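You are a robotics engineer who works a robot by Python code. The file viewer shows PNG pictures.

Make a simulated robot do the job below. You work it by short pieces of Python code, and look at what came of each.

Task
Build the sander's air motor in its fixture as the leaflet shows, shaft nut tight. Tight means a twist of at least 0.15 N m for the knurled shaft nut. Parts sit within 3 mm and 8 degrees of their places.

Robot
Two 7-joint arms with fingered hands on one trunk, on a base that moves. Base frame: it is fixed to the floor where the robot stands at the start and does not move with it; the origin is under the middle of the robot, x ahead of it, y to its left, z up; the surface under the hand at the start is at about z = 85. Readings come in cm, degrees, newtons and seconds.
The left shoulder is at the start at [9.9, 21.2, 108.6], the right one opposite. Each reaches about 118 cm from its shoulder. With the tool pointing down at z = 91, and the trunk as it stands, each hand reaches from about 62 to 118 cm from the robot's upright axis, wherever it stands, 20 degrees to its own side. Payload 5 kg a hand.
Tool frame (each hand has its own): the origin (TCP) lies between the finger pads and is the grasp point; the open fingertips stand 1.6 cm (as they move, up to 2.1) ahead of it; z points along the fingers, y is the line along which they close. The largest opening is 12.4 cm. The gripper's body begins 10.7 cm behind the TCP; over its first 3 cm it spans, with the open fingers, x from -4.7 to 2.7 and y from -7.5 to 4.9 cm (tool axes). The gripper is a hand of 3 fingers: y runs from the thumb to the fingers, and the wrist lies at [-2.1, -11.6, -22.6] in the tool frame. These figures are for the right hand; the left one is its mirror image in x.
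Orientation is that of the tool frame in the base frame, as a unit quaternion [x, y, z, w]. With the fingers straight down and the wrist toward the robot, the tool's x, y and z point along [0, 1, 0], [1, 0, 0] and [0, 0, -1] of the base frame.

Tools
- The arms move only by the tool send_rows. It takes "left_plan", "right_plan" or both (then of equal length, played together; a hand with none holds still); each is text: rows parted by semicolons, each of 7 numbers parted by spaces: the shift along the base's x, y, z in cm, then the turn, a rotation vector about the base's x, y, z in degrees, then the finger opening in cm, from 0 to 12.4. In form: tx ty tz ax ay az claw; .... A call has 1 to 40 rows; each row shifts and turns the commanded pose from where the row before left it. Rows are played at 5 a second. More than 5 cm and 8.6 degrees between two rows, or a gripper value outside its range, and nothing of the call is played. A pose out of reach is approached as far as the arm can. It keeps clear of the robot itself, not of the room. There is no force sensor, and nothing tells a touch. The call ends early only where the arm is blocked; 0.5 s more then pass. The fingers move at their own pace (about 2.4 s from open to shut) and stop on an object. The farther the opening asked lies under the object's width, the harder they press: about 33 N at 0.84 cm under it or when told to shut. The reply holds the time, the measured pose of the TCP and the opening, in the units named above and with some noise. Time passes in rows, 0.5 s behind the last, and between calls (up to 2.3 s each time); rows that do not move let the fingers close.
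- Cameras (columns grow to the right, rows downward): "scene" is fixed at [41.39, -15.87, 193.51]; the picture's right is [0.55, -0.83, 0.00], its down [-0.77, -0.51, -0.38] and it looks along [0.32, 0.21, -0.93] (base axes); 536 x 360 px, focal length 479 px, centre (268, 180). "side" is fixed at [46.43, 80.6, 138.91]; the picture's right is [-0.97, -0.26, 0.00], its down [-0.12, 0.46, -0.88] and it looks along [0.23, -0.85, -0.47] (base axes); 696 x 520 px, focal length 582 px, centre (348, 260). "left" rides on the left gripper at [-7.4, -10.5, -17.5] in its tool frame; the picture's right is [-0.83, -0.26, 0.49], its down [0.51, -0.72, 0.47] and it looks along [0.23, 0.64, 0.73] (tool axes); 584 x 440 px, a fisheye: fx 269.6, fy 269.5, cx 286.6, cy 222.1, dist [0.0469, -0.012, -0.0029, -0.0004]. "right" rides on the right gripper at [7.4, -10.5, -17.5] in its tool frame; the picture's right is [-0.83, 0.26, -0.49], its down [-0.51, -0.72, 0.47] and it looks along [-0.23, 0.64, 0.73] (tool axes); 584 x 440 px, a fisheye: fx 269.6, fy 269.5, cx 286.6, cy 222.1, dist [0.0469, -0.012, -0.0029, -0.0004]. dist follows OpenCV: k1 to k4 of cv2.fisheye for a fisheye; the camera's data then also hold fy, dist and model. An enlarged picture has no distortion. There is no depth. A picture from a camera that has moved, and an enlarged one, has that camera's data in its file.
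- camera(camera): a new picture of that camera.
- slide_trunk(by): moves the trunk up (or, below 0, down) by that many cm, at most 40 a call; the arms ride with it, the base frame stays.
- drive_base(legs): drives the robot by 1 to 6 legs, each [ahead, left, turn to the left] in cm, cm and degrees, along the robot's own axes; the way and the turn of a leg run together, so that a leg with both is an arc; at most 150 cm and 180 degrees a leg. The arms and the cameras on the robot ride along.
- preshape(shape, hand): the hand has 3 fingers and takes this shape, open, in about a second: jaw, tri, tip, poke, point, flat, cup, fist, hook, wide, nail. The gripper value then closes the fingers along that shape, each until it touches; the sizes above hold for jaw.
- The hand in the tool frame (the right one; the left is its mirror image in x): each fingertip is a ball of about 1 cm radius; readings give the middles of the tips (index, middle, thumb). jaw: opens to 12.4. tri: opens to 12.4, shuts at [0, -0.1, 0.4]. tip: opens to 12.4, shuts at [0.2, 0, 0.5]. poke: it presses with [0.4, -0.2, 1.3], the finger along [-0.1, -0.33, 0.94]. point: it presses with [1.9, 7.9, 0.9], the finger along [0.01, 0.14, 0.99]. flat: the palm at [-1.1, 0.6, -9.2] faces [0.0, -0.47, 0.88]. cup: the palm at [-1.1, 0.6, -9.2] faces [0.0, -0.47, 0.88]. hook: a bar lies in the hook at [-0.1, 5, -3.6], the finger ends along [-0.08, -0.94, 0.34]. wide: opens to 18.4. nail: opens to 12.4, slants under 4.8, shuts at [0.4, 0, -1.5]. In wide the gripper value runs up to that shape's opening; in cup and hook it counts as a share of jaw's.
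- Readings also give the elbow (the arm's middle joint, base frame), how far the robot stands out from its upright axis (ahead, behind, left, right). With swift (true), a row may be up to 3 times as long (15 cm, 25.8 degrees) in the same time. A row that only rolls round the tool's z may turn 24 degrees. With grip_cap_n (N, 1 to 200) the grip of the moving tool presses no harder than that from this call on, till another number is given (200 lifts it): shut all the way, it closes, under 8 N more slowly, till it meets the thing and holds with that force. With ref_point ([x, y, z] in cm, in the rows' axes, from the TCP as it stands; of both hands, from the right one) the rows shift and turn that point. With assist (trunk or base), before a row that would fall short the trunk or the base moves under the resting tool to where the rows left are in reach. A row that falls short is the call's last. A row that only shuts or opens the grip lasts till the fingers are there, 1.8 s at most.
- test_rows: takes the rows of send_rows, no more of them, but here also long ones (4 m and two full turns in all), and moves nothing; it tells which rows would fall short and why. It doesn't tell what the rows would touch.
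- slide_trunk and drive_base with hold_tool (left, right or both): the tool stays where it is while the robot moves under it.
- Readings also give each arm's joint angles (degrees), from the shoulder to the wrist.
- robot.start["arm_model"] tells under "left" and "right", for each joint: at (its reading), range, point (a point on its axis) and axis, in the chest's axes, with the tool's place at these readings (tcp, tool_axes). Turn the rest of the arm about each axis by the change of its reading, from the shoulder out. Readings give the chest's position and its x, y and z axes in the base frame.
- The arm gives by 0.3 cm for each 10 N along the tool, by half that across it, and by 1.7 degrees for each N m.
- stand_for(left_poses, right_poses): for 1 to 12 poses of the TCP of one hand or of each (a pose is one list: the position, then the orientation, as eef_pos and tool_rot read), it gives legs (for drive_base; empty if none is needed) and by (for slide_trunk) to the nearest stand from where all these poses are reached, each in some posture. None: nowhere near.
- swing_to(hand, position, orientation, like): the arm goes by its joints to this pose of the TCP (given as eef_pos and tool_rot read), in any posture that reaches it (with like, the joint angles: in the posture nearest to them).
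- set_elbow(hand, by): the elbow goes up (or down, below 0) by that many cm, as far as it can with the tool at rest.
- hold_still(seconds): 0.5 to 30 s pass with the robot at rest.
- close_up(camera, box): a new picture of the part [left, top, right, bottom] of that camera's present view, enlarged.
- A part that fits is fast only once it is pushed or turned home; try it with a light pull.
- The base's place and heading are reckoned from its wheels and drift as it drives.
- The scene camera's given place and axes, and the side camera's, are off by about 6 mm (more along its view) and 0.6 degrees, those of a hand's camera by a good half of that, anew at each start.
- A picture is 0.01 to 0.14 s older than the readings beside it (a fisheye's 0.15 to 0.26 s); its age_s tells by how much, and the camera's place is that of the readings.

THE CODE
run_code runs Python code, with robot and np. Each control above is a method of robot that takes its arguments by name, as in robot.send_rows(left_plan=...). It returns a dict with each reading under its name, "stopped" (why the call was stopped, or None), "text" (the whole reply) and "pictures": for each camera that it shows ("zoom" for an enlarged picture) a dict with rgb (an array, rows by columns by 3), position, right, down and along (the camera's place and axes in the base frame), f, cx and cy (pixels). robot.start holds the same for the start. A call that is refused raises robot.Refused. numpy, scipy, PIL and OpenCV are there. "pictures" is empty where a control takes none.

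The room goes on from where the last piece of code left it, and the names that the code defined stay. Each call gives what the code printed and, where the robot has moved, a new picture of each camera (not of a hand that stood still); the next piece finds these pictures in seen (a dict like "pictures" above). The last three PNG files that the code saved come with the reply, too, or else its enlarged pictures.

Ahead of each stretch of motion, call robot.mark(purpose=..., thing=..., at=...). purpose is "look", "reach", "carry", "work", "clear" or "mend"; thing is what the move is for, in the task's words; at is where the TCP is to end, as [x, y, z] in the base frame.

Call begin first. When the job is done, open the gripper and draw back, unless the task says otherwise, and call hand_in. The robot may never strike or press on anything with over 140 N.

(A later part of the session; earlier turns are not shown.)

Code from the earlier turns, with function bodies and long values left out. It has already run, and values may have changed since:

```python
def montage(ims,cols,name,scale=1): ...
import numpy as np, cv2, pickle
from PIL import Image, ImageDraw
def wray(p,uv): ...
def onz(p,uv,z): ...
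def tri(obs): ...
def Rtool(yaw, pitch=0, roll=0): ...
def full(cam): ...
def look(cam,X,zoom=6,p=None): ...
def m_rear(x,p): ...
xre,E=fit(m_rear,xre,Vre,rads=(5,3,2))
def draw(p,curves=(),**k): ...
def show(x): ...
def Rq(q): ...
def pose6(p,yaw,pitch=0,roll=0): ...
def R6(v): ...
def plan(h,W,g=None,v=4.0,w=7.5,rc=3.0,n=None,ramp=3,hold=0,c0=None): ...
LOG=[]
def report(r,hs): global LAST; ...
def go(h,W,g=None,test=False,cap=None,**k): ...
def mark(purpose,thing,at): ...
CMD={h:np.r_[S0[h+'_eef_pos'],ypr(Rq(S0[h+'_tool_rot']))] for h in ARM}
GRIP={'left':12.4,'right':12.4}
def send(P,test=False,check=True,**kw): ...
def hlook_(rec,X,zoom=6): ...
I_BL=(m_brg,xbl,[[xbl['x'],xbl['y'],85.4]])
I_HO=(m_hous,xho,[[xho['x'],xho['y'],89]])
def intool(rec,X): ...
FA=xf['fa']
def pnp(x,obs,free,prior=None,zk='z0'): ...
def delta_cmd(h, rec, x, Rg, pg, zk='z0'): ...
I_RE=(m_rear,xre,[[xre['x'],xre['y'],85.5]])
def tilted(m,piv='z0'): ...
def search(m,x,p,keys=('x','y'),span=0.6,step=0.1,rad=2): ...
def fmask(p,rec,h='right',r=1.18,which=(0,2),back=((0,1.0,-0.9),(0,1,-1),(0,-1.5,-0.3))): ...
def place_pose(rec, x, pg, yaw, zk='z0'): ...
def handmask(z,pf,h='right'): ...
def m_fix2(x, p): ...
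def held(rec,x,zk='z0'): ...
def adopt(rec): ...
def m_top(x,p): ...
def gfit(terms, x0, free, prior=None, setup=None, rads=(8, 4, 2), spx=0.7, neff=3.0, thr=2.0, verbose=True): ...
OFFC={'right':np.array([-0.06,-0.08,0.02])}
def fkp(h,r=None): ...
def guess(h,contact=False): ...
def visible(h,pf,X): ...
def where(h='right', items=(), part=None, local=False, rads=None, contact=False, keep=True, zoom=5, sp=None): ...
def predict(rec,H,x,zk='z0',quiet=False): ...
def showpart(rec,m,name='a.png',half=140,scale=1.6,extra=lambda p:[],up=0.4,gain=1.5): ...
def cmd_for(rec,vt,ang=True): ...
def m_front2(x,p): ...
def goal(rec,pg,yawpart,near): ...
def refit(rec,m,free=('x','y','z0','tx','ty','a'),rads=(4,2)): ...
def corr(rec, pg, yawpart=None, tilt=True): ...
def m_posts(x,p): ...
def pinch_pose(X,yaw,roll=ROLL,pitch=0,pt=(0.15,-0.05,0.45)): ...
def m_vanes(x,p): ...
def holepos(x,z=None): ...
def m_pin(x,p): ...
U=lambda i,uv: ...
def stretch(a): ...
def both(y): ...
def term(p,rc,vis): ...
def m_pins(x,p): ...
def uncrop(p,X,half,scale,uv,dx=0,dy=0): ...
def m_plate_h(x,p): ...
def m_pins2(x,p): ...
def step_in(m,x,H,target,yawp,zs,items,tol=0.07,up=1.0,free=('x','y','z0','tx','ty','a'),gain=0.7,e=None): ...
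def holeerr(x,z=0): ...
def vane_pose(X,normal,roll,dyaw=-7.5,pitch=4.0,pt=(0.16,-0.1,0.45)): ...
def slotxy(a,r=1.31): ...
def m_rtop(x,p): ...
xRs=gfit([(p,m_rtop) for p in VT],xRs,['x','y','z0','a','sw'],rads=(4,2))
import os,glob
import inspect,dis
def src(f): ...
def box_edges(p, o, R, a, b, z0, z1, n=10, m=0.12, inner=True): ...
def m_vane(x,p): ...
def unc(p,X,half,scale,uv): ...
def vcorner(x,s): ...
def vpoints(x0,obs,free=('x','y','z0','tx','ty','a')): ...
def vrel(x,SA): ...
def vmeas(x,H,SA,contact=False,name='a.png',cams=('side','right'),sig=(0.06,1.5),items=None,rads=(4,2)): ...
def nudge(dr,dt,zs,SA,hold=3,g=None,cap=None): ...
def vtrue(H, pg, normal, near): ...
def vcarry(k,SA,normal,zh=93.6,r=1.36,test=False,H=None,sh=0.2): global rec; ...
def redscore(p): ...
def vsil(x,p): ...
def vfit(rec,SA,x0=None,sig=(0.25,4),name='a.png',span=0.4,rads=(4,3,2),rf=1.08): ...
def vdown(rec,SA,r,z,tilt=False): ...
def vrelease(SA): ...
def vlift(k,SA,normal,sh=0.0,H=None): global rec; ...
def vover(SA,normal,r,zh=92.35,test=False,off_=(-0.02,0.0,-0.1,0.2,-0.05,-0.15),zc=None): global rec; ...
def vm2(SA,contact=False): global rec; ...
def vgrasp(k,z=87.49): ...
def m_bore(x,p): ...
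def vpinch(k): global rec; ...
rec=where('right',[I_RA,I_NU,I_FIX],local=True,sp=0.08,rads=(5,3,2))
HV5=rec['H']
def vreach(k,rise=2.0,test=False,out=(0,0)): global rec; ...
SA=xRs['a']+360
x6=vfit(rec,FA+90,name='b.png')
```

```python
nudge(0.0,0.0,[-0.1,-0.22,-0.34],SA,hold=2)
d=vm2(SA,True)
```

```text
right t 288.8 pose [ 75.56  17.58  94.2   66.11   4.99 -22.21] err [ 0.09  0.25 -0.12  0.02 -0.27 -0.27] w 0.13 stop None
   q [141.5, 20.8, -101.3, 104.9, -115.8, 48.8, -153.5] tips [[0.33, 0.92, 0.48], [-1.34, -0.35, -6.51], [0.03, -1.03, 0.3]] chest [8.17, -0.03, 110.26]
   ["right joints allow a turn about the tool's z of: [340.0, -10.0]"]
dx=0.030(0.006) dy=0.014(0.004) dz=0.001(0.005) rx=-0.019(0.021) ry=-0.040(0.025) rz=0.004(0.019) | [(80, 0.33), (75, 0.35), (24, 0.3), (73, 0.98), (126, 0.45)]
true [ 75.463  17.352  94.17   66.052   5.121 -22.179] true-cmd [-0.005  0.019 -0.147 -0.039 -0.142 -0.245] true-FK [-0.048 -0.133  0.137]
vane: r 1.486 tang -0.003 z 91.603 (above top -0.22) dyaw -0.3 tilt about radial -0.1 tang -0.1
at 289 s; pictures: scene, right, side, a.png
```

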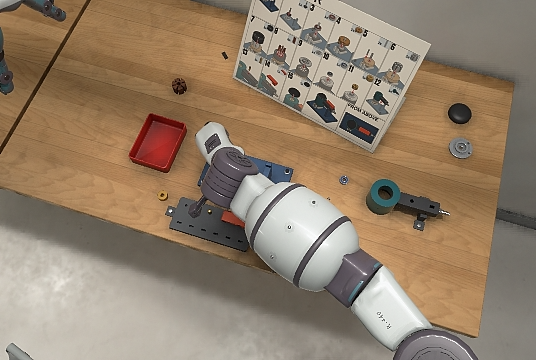

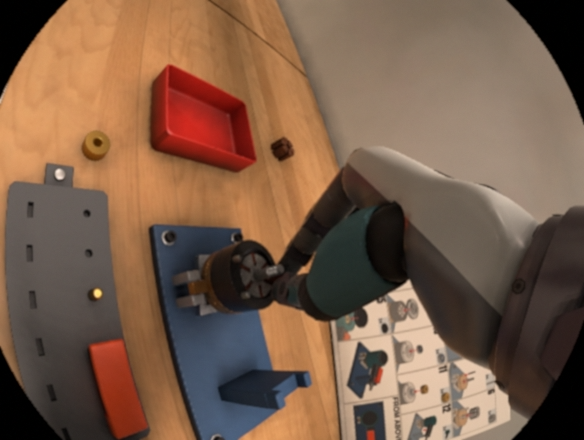

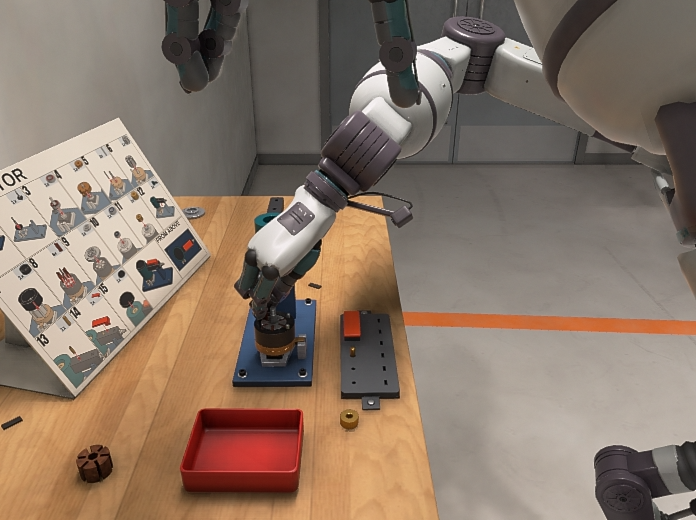

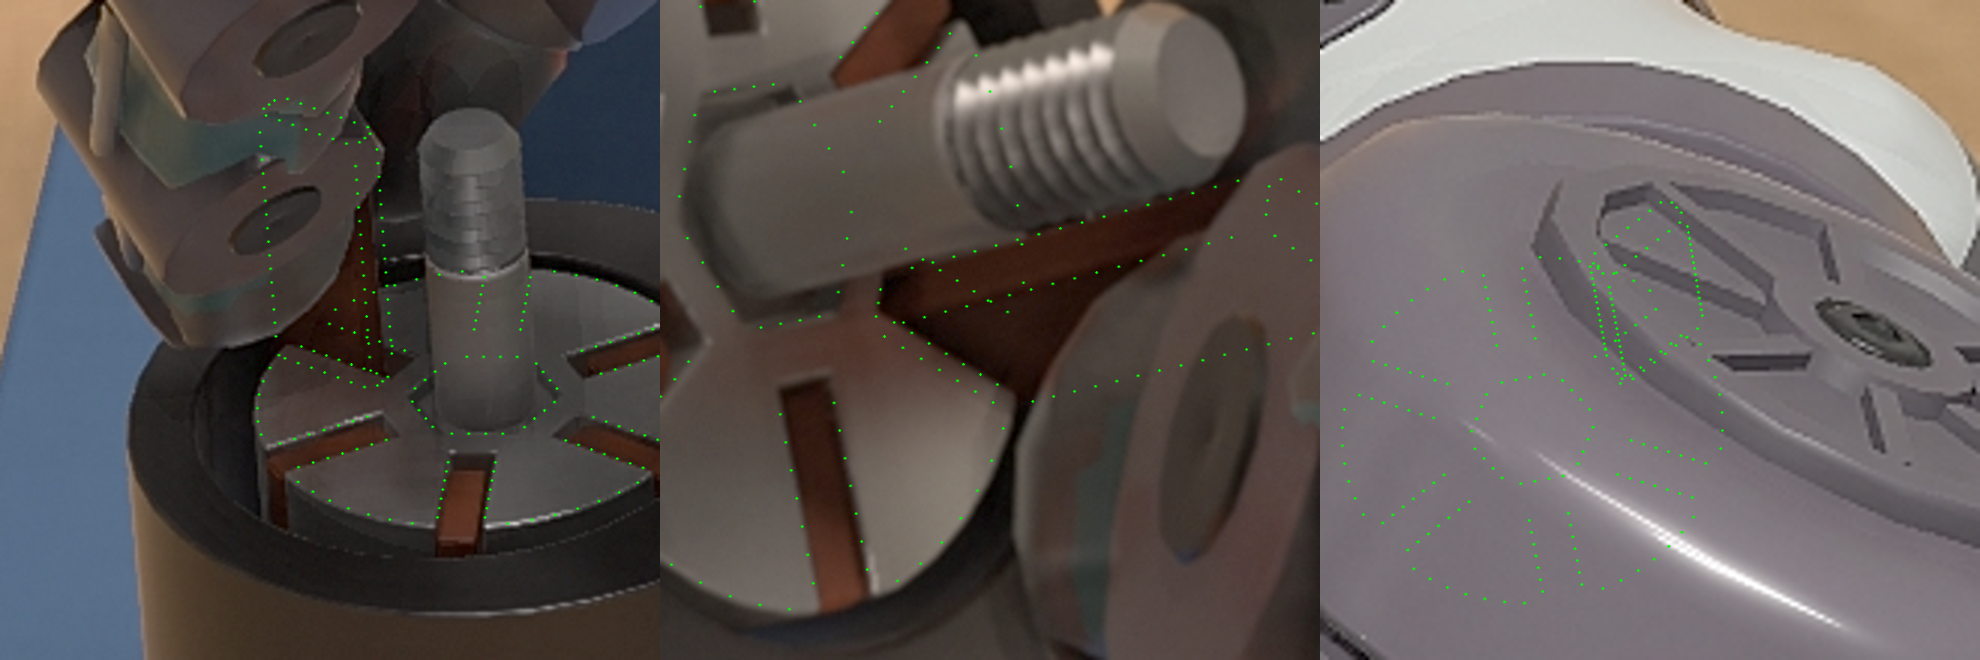

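```python
nudge(-0.02,0.0,[-0.12,-0.25,-0.35],SA,hold=1)
vrelease(SA)
```

```text
right t 289.7 pose [ 75.56  17.59  93.74  66.11   4.99 -22.21] err [ 0.11  0.25 -0.23  0.02 -0.27 -0.27] w 0.13 stop None
   q [141.3, 20.8, -101.4, 104.9, -116.2, 48.7, -153.3] tips [[0.33, 0.92, 0.48], [-1.34, -0.35, -6.51], [0.03, -1.03, 0.3]] chest [8.18, -0.03, 110.26]
   ["right joints allow a turn about the tool's z of: [340.0, -10.0]"]
right t 291.6 pose [ 75.49  17.42  93.95  66.11   4.99 -22.21] err [ 0.04  0.08 -0.22  0.02 -0.27 -0.27] w 1.12 stop None
   q [141.4, 20.8, -101.4, 104.9, -116.0, 48.7, -153.4] tips [[0.26, 1.53, 0.48], [-1.29, -0.47, -5.7], [0.02, -1.52, 0.3]] chest [8.17, -0.03, 110.26]
   ["right joints allow a turn about the tool's z of: [340.0, -10.0]"]
at 292 s; pictures: scene, right, side, a.png
```

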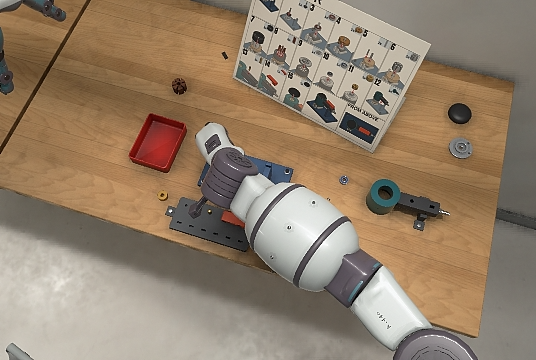

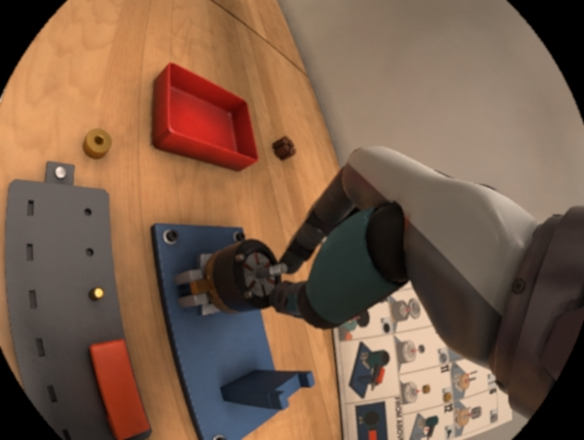

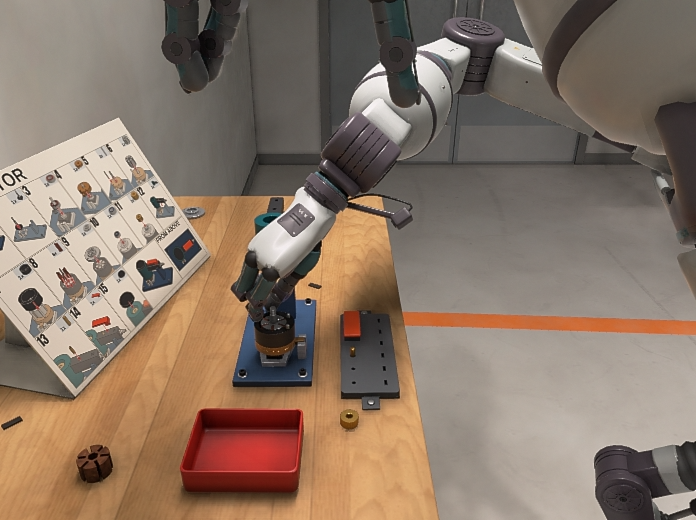

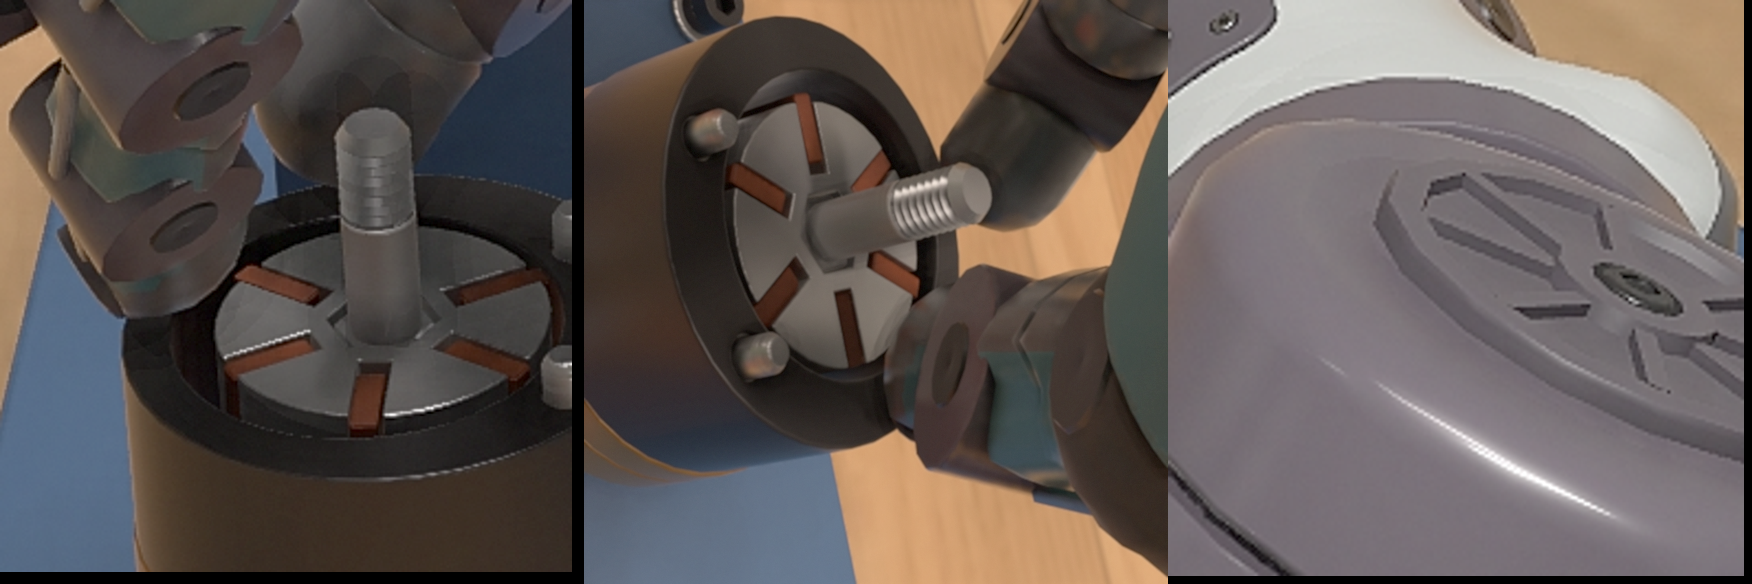

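```python
for l in LOG:
    if l.get('right_shape')=='nail': print(l['t'],l['right_gripper_width'],l['right_fingertips'],np.round(l['cmd']['right'],2))
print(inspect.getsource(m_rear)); print(show(xre)); print(sorted(glob.glob('*.png')))
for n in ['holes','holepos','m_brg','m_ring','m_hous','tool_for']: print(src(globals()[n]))
print(I_RE[2],I_HO[2],I_BL[2])
for yaw in (-40,-20,0,15,30):
    v=pose6([xre['x'],xre['y'],85.3],yaw); c0=CMD['right']
    Q,g=plan('right',[c0+[0,0,4,0,0,0],v+[0,0,12,0,0,0],v],g=4.2); print(yaw,end=' '); send({'right':(Q,g)},test=True)
pa=look('scene',[xre['x'],xre['y'],85.5],6); pb=look('side',[xre['x'],xre['y'],85.5],6)
montage([draw(p,m_rear(xre,p),X=[xre['x'],xre['y'],85.5],half=130,scale=3) for p in (pa,pb)],2,'a.png')
```

```text
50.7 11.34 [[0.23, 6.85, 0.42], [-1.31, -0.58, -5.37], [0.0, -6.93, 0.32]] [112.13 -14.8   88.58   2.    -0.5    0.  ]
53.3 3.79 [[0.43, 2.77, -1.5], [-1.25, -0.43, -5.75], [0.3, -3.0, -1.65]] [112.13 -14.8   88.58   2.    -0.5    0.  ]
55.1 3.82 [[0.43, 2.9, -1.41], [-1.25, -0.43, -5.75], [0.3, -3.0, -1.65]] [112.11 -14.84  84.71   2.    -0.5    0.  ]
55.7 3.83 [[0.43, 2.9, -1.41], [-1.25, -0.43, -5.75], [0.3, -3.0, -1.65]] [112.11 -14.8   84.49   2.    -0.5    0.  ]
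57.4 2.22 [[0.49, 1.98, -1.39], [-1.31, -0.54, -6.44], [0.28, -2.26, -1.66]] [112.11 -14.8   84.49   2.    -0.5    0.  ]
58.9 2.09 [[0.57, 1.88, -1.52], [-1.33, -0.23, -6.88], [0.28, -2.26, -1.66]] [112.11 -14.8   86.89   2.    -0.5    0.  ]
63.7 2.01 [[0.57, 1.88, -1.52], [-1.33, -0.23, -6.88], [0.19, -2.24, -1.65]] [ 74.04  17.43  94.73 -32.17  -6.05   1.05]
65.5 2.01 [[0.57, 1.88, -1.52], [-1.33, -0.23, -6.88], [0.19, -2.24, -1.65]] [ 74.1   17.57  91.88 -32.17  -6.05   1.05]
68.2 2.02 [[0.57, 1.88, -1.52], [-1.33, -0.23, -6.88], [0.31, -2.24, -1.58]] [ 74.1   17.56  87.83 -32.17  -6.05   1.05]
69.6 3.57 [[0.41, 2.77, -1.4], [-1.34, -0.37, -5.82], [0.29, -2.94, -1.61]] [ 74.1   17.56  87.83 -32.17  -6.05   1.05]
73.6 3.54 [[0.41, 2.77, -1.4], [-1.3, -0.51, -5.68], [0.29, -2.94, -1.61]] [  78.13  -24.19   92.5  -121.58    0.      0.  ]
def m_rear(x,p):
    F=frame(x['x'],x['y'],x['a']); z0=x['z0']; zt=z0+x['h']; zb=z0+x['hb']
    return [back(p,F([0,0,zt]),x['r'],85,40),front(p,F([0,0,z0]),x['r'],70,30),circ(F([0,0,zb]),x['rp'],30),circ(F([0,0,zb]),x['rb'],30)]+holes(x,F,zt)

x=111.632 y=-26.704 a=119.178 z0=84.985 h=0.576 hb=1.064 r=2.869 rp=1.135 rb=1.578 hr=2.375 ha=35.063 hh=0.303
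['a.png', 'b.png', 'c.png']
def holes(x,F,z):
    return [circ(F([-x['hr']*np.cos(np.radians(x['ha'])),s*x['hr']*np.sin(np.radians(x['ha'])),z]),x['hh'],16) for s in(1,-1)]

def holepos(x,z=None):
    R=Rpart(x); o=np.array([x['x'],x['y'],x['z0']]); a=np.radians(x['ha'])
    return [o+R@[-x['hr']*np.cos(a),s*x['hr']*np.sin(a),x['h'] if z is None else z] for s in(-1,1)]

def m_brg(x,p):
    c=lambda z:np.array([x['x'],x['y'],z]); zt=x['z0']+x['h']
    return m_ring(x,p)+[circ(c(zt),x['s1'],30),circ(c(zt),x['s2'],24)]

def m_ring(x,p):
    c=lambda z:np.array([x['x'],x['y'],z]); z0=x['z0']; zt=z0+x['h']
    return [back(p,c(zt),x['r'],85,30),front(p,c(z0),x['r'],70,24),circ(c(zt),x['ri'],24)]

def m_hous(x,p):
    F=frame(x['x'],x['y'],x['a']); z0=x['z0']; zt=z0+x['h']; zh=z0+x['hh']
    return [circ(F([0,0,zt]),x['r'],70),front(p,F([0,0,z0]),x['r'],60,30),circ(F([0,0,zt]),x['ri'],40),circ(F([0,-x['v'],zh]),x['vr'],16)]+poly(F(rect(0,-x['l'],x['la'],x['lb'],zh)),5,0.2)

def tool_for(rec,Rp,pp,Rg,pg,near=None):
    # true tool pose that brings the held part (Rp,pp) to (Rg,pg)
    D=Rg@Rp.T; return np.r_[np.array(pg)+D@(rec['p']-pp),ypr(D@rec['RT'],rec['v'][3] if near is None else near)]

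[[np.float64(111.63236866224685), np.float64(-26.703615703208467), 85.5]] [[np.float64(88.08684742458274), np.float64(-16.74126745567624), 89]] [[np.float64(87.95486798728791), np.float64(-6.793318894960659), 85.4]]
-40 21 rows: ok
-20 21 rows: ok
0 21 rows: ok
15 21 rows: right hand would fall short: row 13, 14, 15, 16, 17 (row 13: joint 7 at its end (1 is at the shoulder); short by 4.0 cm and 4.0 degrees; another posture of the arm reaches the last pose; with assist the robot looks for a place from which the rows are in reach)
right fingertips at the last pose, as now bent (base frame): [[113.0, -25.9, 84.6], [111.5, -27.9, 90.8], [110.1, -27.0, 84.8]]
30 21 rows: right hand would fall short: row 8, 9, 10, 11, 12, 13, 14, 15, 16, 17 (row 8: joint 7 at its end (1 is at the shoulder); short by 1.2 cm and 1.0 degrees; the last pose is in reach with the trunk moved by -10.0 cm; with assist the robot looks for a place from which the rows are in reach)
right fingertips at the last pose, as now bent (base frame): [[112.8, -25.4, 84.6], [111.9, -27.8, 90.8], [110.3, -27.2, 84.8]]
at 292 s; pictures: scene, side, a.png
```

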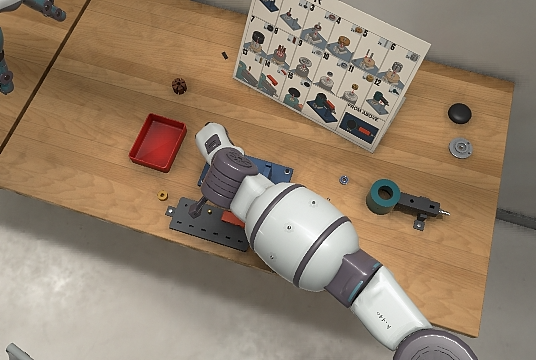

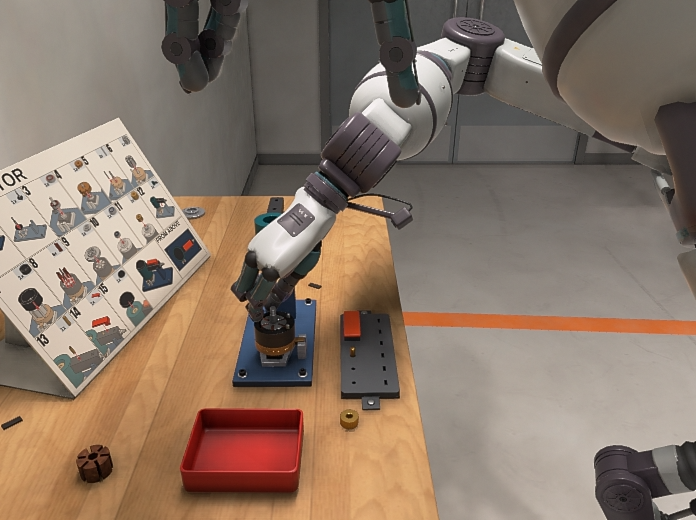

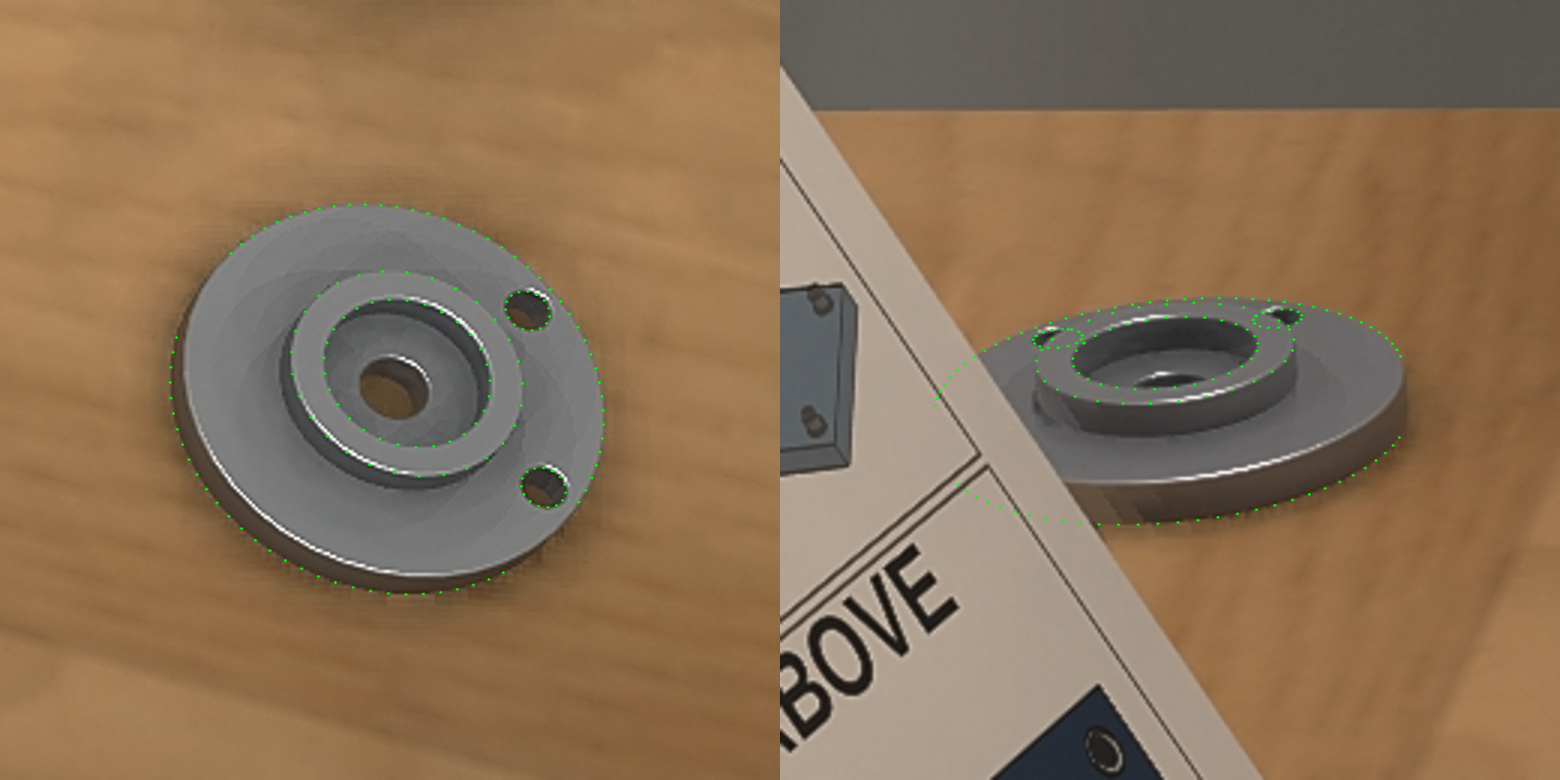

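```python
ps=full('scene'); print('leaflet corners',onz(ps,(373,153),85),onz(ps,(234,78),85))
c0=CMD['right'].copy()
mark('clear','vane',c0[:3]+[1.5,-3,6])
w1=c0+[0.3,-0.05,3,0,0,0]; w2=pose6(c0[:3]+[1.5,-3,6],52,3,-16)
go('right',[w1,w2],g=3.0,v=2.5,rc=2)
r=robot.preshape(shape='nail',hand='right'); GRIP['right']=12.4; report(r,['right'])
YP=-5.0
def nail_pose(X,z,yaw,pitch=0,roll=0,pt=(0.33,-0.12)):
    return pose6(np.r_[np.array(X[:2])-(Rtool(yaw,pitch,roll)@np.r_[pt,0])[:2],z],yaw,pitch,roll)
vt=nail_pose([xre['x'],xre['y']],87.6,YP); print(vt)
W=[pose6([90,-13,101],15,0,-4),vt+[-2,1,7,0,0,0],vt]
go('right',W,g=4.2,v=3.5,rc=[12,4],hold=5,test=True)
Image.fromarray(ps['rgb']).save('a.png')
```

```text
leaflet corners [98.474 -9.107 85.   ] [97.366 32.583 85.   ]
right t 293.3 pose [ 76.88  14.52  99.92  52.46   3.02 -15.99] err [-0.07  0.18 -0.25  0.46  0.02  0.01] w 3.02 stop None
   q [146.6, 21.4, -99.2, 101.2, -105.9, 56.6, -148.0] tips [[0.24, 2.39, 0.59], [-1.22, -0.46, -5.65], [0.0, -2.54, 0.36]] chest [8.28, -0.06, 109.84]
   ["right joints allow a turn about the tool's z of: [330.0, -10.0]"]
right t 294.2 pose [ 76.86  14.55  99.89  52.45   2.95 -16.13] err [-0.09  0.21 -0.28  0.45 -0.05 -0.13] w 11.14 stop None
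   q [146.6, 21.4, -99.2, 101.2, -105.9, 56.6, -148.0] tips [[-0.06, 7.02, 0.3], [-1.22, -0.46, -5.65], [0.09, -7.08, 0.19]] chest [8.29, -0.06, 109.84]
[111.723 -27.043  87.6    -5.      0.      0.   ]
26 rows: ok
at 295 s; pictures: scene, right, side, a.png
```

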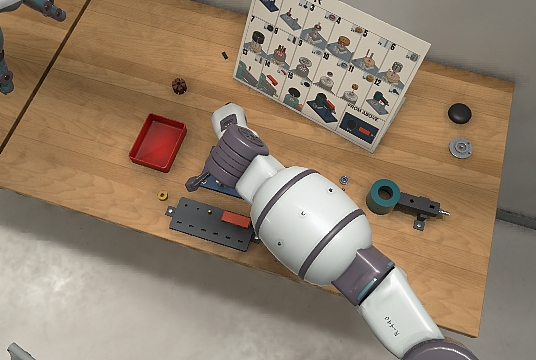

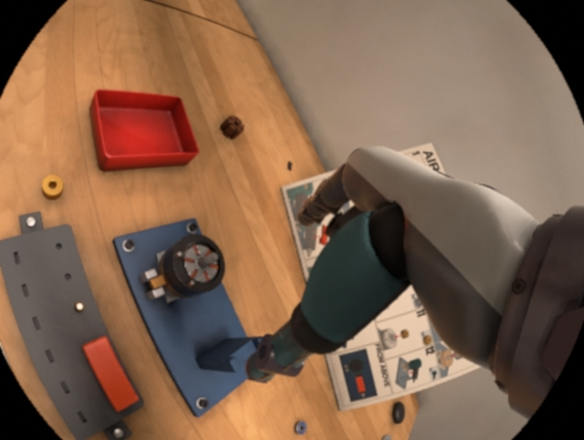

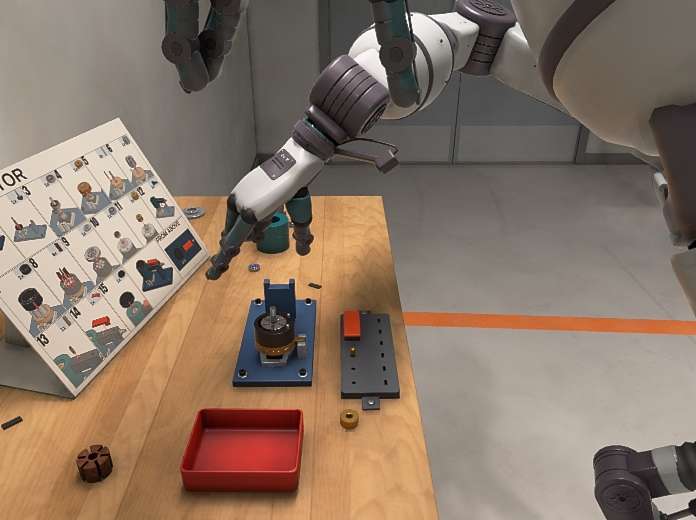

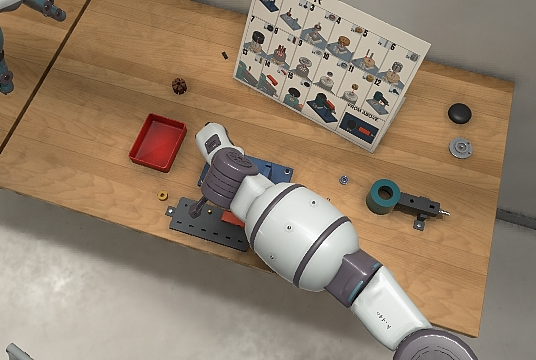

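```python
ps=full('scene'); pd=full('side')
TR,e=tri([(ps,(432,43)),(pd,(121,119))]); BR=np.array([98.47,-9.1,85]); BL=np.array([97.37,32.6,85]); print(TR,e)
uu,vv=np.meshgrid(np.linspace(0,1,40),np.linspace(0,1,30)); LEAF=BR+uu.reshape(-1,1)*(BL-BR)+vv.reshape(-1,1)*(TR-BR)
HANDPTS=np.array([[x,y,z] for x in(-3.7,3.1) for y in(-8.3,0,8) for z in(1.3,-5,-10)]+[[7.4,-10.5,-17.5],[9.5,-12.5,-19.5],[9.5,-8.5,-17.5],[-2.1,-11.6,-22.6],[4,-11.6,-22.6],[-8,-11.6,-22.6],[-2.1,-5,-22.6],[-2.1,-18,-22.6],[0,4,-14]])
def leafclear(Q):
    d=[np.linalg.norm((q[:3]+HANDPTS@R6(q).T)[:,None]-LEAF[None],axis=2).min() for q in Q]; return np.round(d,1)
Q,g=plan('right',W,g=4.2,v=3.5,rc=[12,4]); print(leafclear(Q))
W=[pose6([88,-17,101],12,0,-4),vt+[-2,0,7,0,0,0],vt]
Q,g=plan('right',W,g=4.2,v=3.5,rc=[10,4]); print(leafclear(Q)); print(np.round(Q[:,:3],1))
go('right',W,g=4.2,v=3.5,rc=[10,4],hold=5,test=True)
Image.fromarray(pd['rgb']).save('a.png')
```

```text
[113.021  -8.869 111.455] [0.3849417349835285, 0.38494173498357115]
[18.4 17.7 16.5 15.1 13.7 12.4 11.2  9.9  8.4  7.3  5.6  3.8  4.8  6.9  9.  11.3 12.7 11.   9.9  9.4  9.2]
[18.4 17.9 16.9 15.9 14.8 13.8 12.9 11.9 11.1 10.8  9.3  7.8  7.4  8.2  9.6 11.3 12.9 13.7 11.5 10.1  9.4  9.2]
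[[ 77.1  13.8 100.2]
 [ 77.7  12.2 100.2]
 [ 78.6   9.6 100.3]
 [ 79.7   6.5 100.4]
 [ 80.8   3.3 100.5]
 [ 82.    0.1 100.5]
 [ 83.1  -3.  100.6]
 [ 84.2  -6.2 100.7]
 [ 85.3  -9.3 100.8]
 [ 86.7 -12.3 100.8]
 [ 88.6 -15.1 100.5]
 [ 90.9 -17.4 100. ]
 [ 93.6 -19.4  99.3]
 [ 96.4 -20.9  98.5]
 [ 99.4 -22.3  97.7]
 [102.3 -23.6  96.8]
 [105.2 -25.   95.9]
 [108.1 -26.2  94.8]
 [110.2 -27.   92.4]
 [111.1 -27.   89.7]
 [111.6 -27.   88.1]
 [111.7 -27.   87.6]]
27 rows: ok
at 298 s; pictures: scene, side, a.png
```

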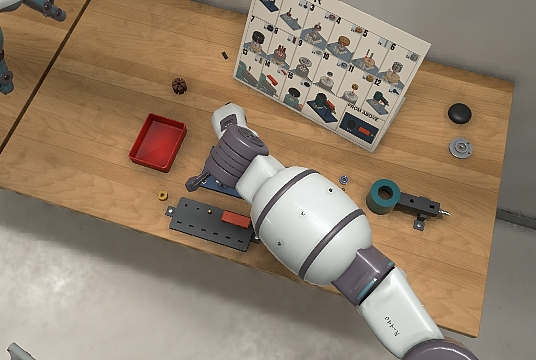

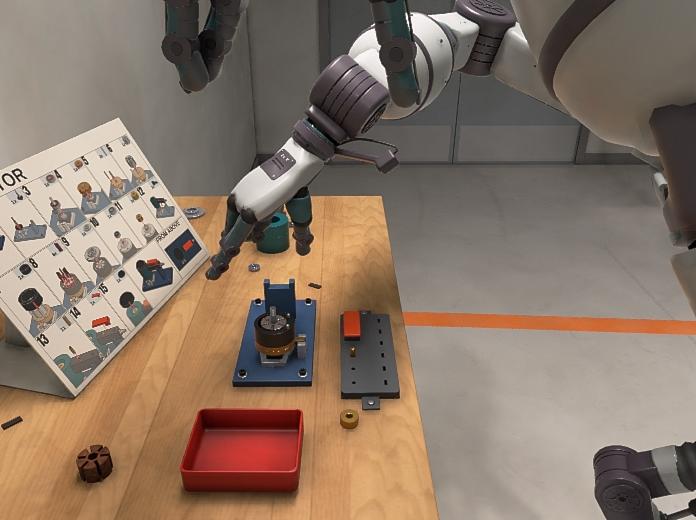

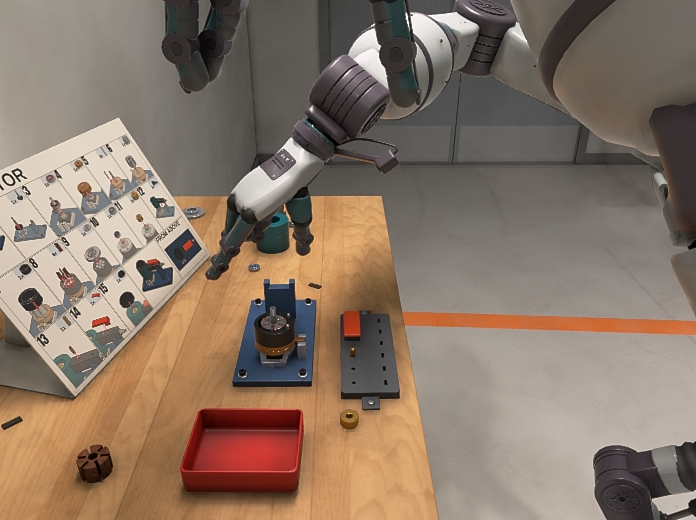

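```python
mark('reach','rear plate',vt-[0,0,2.4,0,0,0])
go('right',W,g=4.2,v=3.5,rc=[10,4],hold=5,cap=5)
MASKF=(0,2); OFFC['right']=np.array([0,-0.05,-0.15])
rec=where('right',[I_RE,I_HO,I_BL],sp=0.2,rads=(16,10,5,2))
X=[xre['x'],xre['y'],85.6]; pa=hlook_(rec,X,4); pb=look('scene',X,6); pc=look('side',X,6)
T=np.array(LAST['right_fingertips'])[[0,2]]@rec['RT'].T+rec['p']; print(intool(rec,X))
montage([draw(p,m_rear(xre,p),X=X,half=hf,scale=330/hf,gain=1.3) for p,hf in ((pa,250),(pb,150),(pc,200))],3,'a.png')
```

```text
right t 304.8 pose [111.63 -26.9   87.46  -4.62   0.18  -0.48] err [-0.09  0.14 -0.14  0.38  0.18 -0.48] w 4.2 stop None
   q [130.3, 20.2, -100.0, 33.8, -94.3, 53.3, -157.7] tips [[0.32, 3.09, -1.49], [-1.17, -0.39, -5.74], [0.26, -3.25, -1.57]] chest [8.39, 0.07, 109.39]
   ["right joints allow a turn about the tool's z of: [40.0, 0.0]"]
dx=-0.114(0.032) dy=-0.122(0.018) dz=-0.017(0.058) rx=-0.000(0.099) ry=0.010(0.098) rz=0.000(0.100) | [(57, 0.27)]
true [111.553 -27.083  87.505  -4.611   0.126  -0.191] true-cmd [-0.17  -0.04  -0.095  0.389  0.126 -0.191] true-FK [-0.078 -0.453  0.011]
[0.39  0.044 1.904]
at 305 s; pictures: scene, right, side, a.png
```

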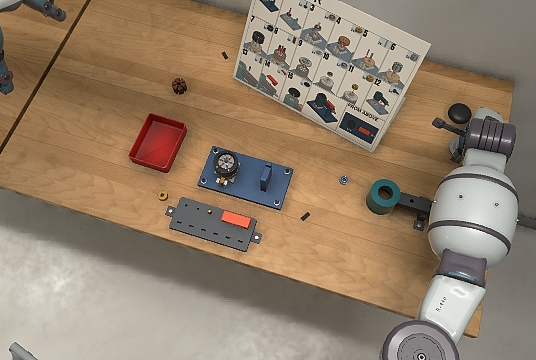

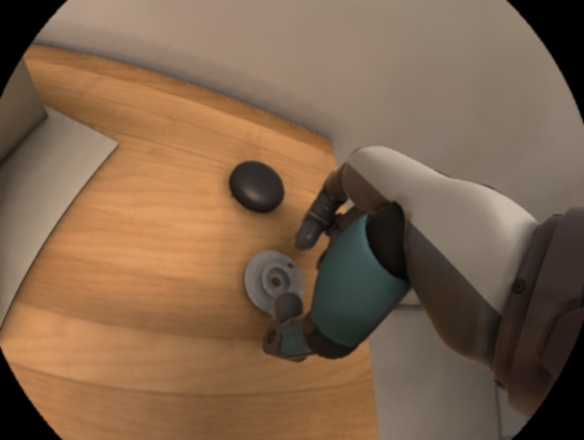

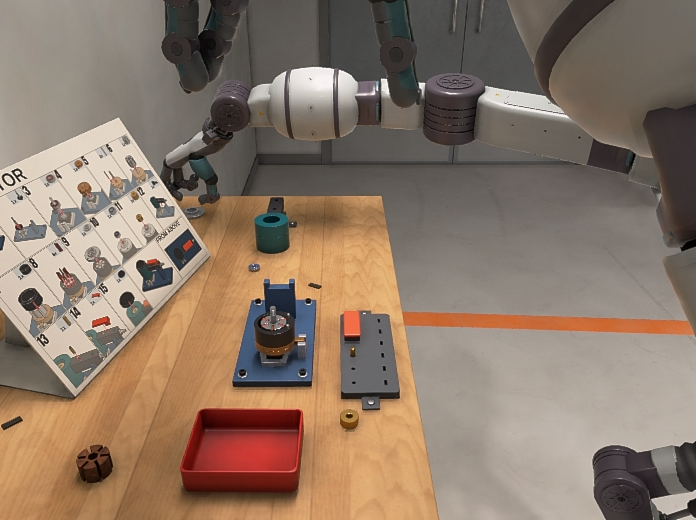

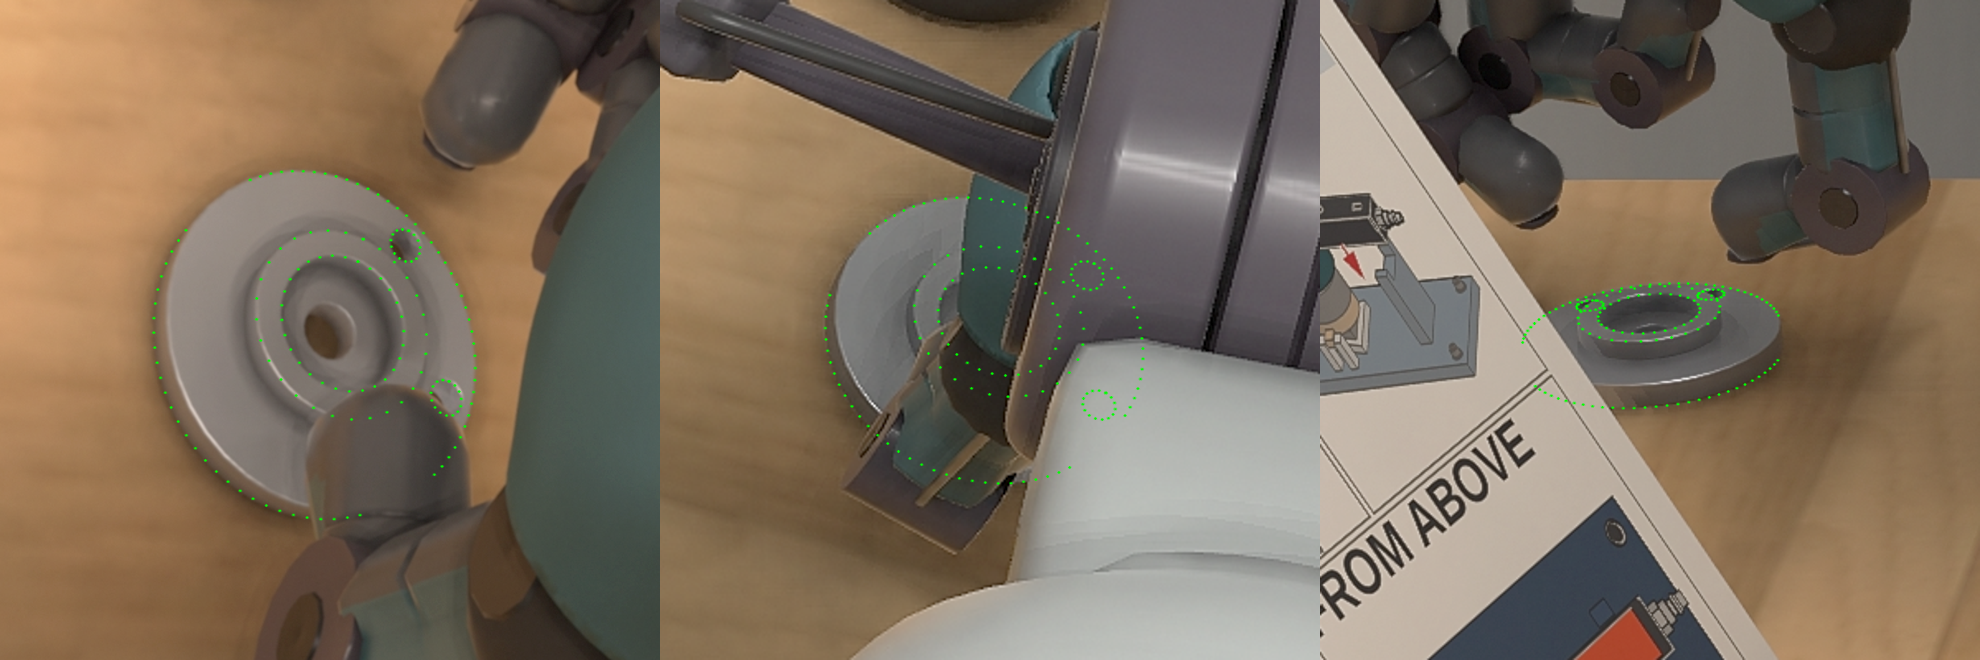

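```python
vt=nail_pose([xre['x'],xre['y']],85.42,rec['v'][3],pt=(0.35,-0.12)); c0=CMD['right'].copy(); c=c0.copy(); d=(vt-rec['v'])[:3]; c[:3]+=d*[0.7,0.7,1]
go('right',[c],g=4.2,v=0.7,hold=4,ramp=2)
rec=where('right',[I_RE,I_HO,I_BL],local=True,sp=0.1,rads=(10,5,2))
def show3(rec,m,x,X,hs=(250,150,200),cams=('right','scene','side'),zoom=4,extra=lambda p:[],gain=1.3):
    P=[hlook_(rec,X,zoom) if c=='right' else look(c,X,6) for c in cams]
    montage([draw(p,m(x,p)+extra(p),X=X,half=hf,scale=(990//len(cams))/hf,gain=gain) for p,hf in zip(P,hs)],len(cams),'a.png'); return P
P=show3(rec,m_rear,xre,X,hs=(220,150),cams=('right','side')); print(intool(rec,X))
```

```text
right t 306.7 pose [111.78 -26.92  85.39  -4.62   0.18  -0.48] err [-0.06  0.11 -0.12  0.38  0.18 -0.48] w 4.2 stop None
   q [128.7, 19.5, -99.8, 32.0, -94.3, 51.9, -158.6] tips [[0.32, 3.09, -1.49], [-1.17, -0.39, -5.74], [0.26, -3.25, -1.57]] chest [8.4, 0.07, 109.39]
   ["right joints allow a turn about the tool's z of: [40.0, 0.0]"]
dx=0.076(0.029) dy=-0.016(0.016) dz=0.039(0.047) rx=0.001(0.040) ry=0.002(0.040) rz=-0.000(0.040) | [(36, 0.49)]
true [111.831 -27.206  85.414  -4.623   0.188  -0.275] true-cmd [-0.012 -0.177 -0.1    0.377  0.188 -0.275] true-FK [-0.125 -0.288  0.117]
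[ 0.484 -0.238 -0.189]
at 307 s; pictures: scene, right, side, a.png
```

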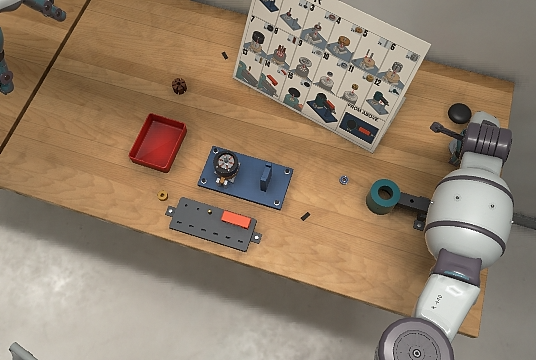

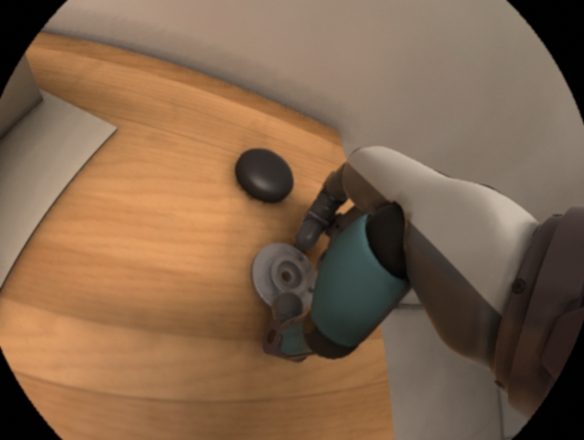

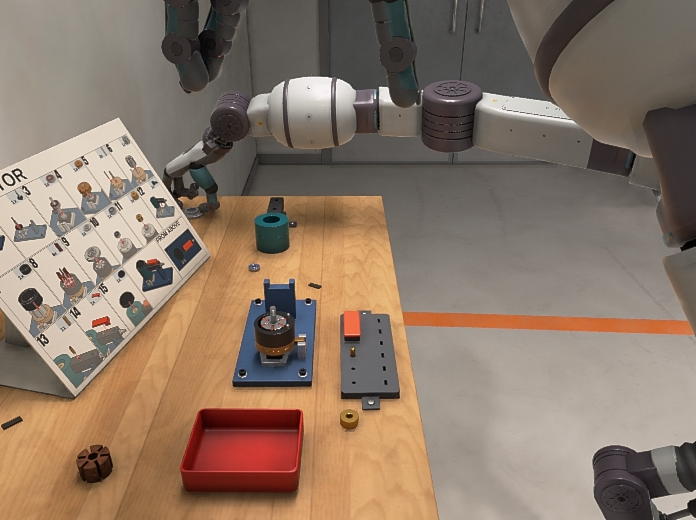

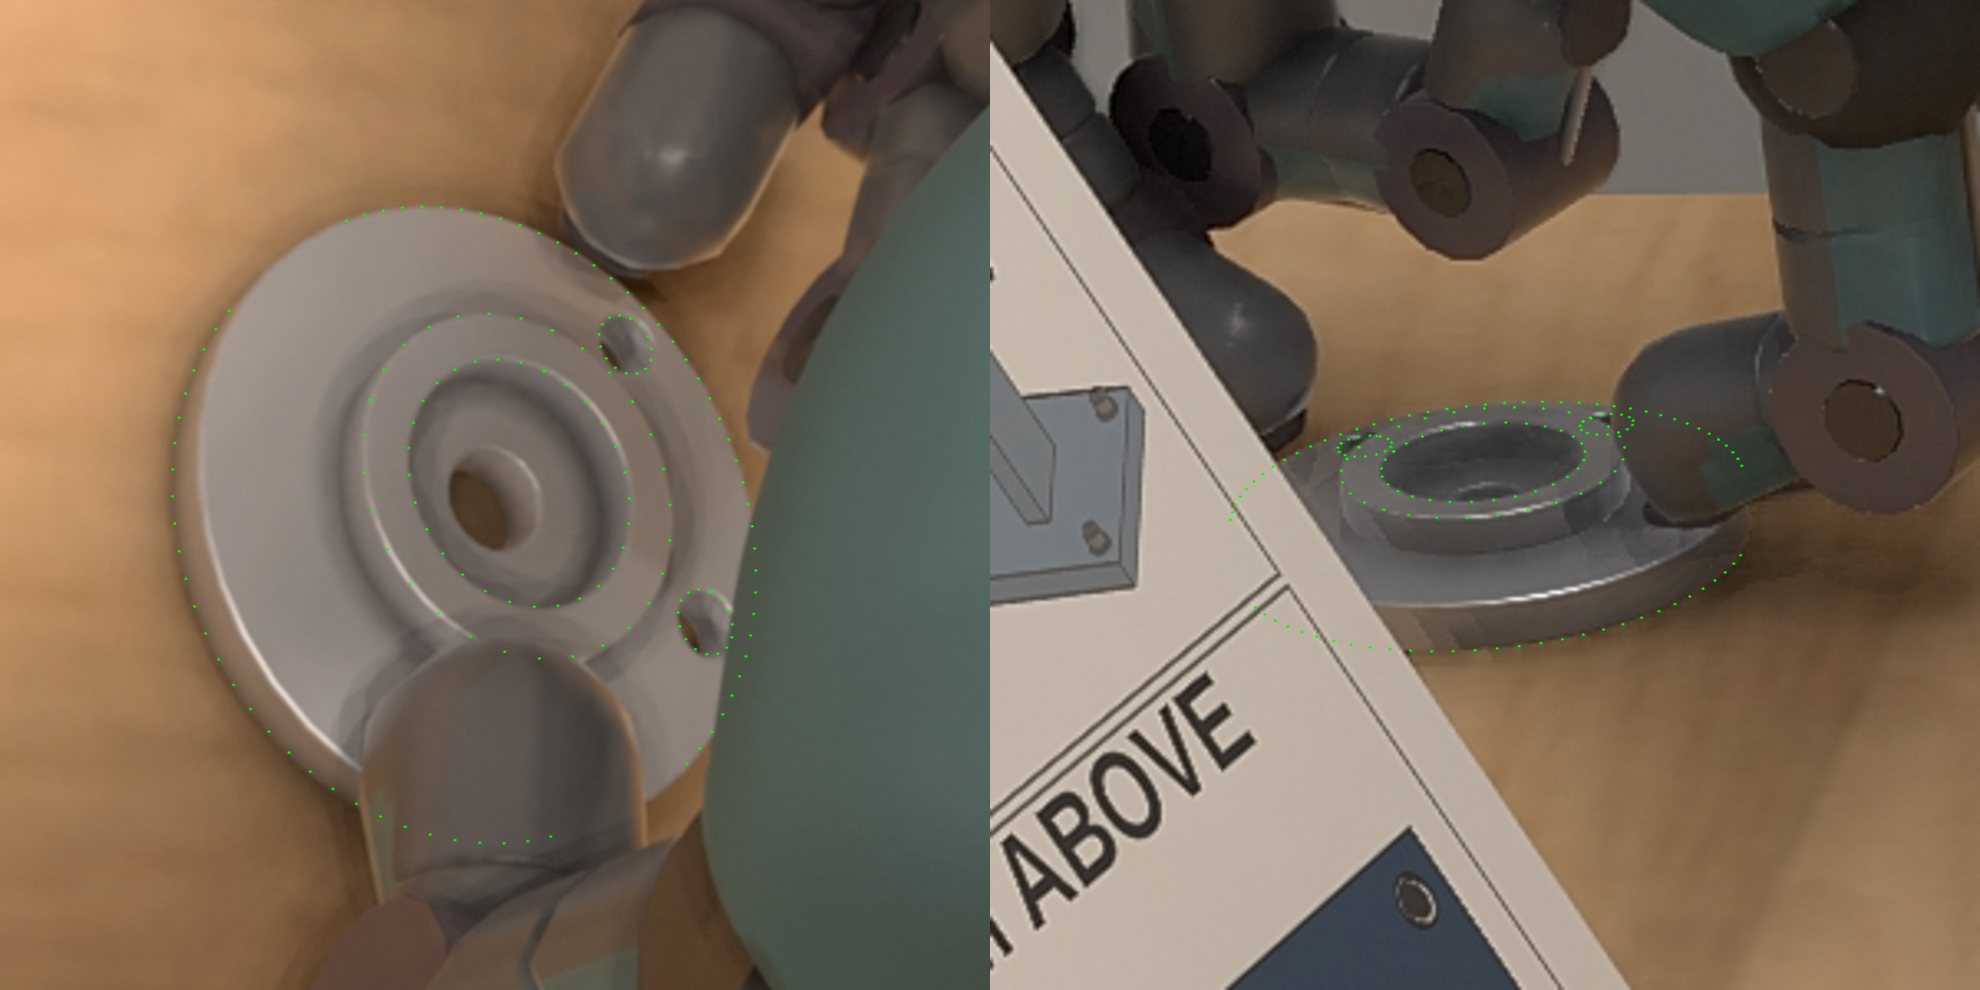

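```python
s0=495/220; s1=495/150
for nm,a,b in [('index nail right corner',(650,273),(1306,414)),('index nail mid',(610,265),(1288,440))]:
    Xn,e=tri([(P[0],unc(P[0],X,220,s0,a)),(P[1],unc(P[1],X,150,s1,(b[0]-990,b[1])))]); print(nm,Xn-[xre['x'],xre['y'],85.56],intool(rec,Xn),e)
o,d=wray(P[1],unc(P[1],X,150,s1,(1645-990,512))); d=d[0]
for tx in (0.3,0.6,0.9):
    s=(tx-(o-rec['p'])@rec['RT'][:,0])/(d@rec['RT'][:,0]); Xn=o+s*d; print('thumb nail if at tool x',tx,Xn-[xre['x'],xre['y'],85.56],intool(rec,Xn))
Image.fromarray(np.zeros((8,8,3),np.uint8)).save('a.png')
```

```text
index nail right corner [ 2.802 -0.985  0.337] [-0.274  2.635 -0.473] [0.010927293585141754, 0.010927293585167086]
index nail mid [ 2.844 -0.638  0.14 ] [ 0.076  2.648 -0.278] [0.03435197986201341, 0.03435197986204391]
thumb nail if at tool x 0.3 [-1.978 -0.024  0.086] [ 0.3   -2.207 -0.241]
thumb nail if at tool x 0.6 [-2.164  0.293  0.243] [ 0.6   -2.418 -0.4  ]
thumb nail if at tool x 0.9 [-2.351  0.61   0.401] [ 0.9   -2.629 -0.559]
at 307 s; pictures: a.png
```

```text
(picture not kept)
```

```python
c0=CMD['right'].copy(); R=R6(c0); d=R@np.array([0.06,-0.08,0]); d[2]=0
Q=np.array([c0+np.r_[d*a+[0,0,z],0,0,0] for a,z in [(0.6,0),(1,0),(1,-0.1),(1,-0.22),(1,-0.27),(1,-0.27),(1,-0.27),(1,-0.27),(1,-0.27),(1,-0.27)]])
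send({'right':(Q,np.array([3.7,3.7,3.7,3.7,3.7,0,0,0,0,0]))},grip_cap_n=5)
rec=where('right',[I_RE,I_HO,I_BL],local=True,sp=0.1,rads=(10,5,2),contact=True,keep=False)
P=show3(rec,m_rear,xre,X,hs=(220,150),cams=('right','side')); print(intool(rec,X))
```

```text
right t 309.9 pose [111.79 -26.81  85.17  -4.62   0.18  -0.48] err [ 0.02  0.15 -0.07  0.38  0.18 -0.48] w 2.55 stop None
   q [128.6, 19.8, -100.0, 32.8, -94.6, 51.8, -157.9] tips [[0.5, 2.1, -1.48], [-1.31, -0.4, -6.67], [0.31, -2.5, -1.66]] chest [8.35, 0.08, 109.4]
   ["right joints allow a turn about the tool's z of: [40.0, 0.0]"]
dx=0.142(0.032) dy=0.048(0.018) dz=0.046(0.048) rx=0.001(0.040) ry=0.002(0.040) rz=-0.000(0.040) | [(29, 0.67)]
true [111.772 -27.044  85.165  -4.605   0.298  -0.259] true-cmd [ 0.004 -0.082 -0.079  0.395  0.298 -0.259] true-FK [ 0.017 -0.24   0.163]
[ 0.326 -0.164 -0.437]
at 310 s; pictures: scene, right, side, a.png
```

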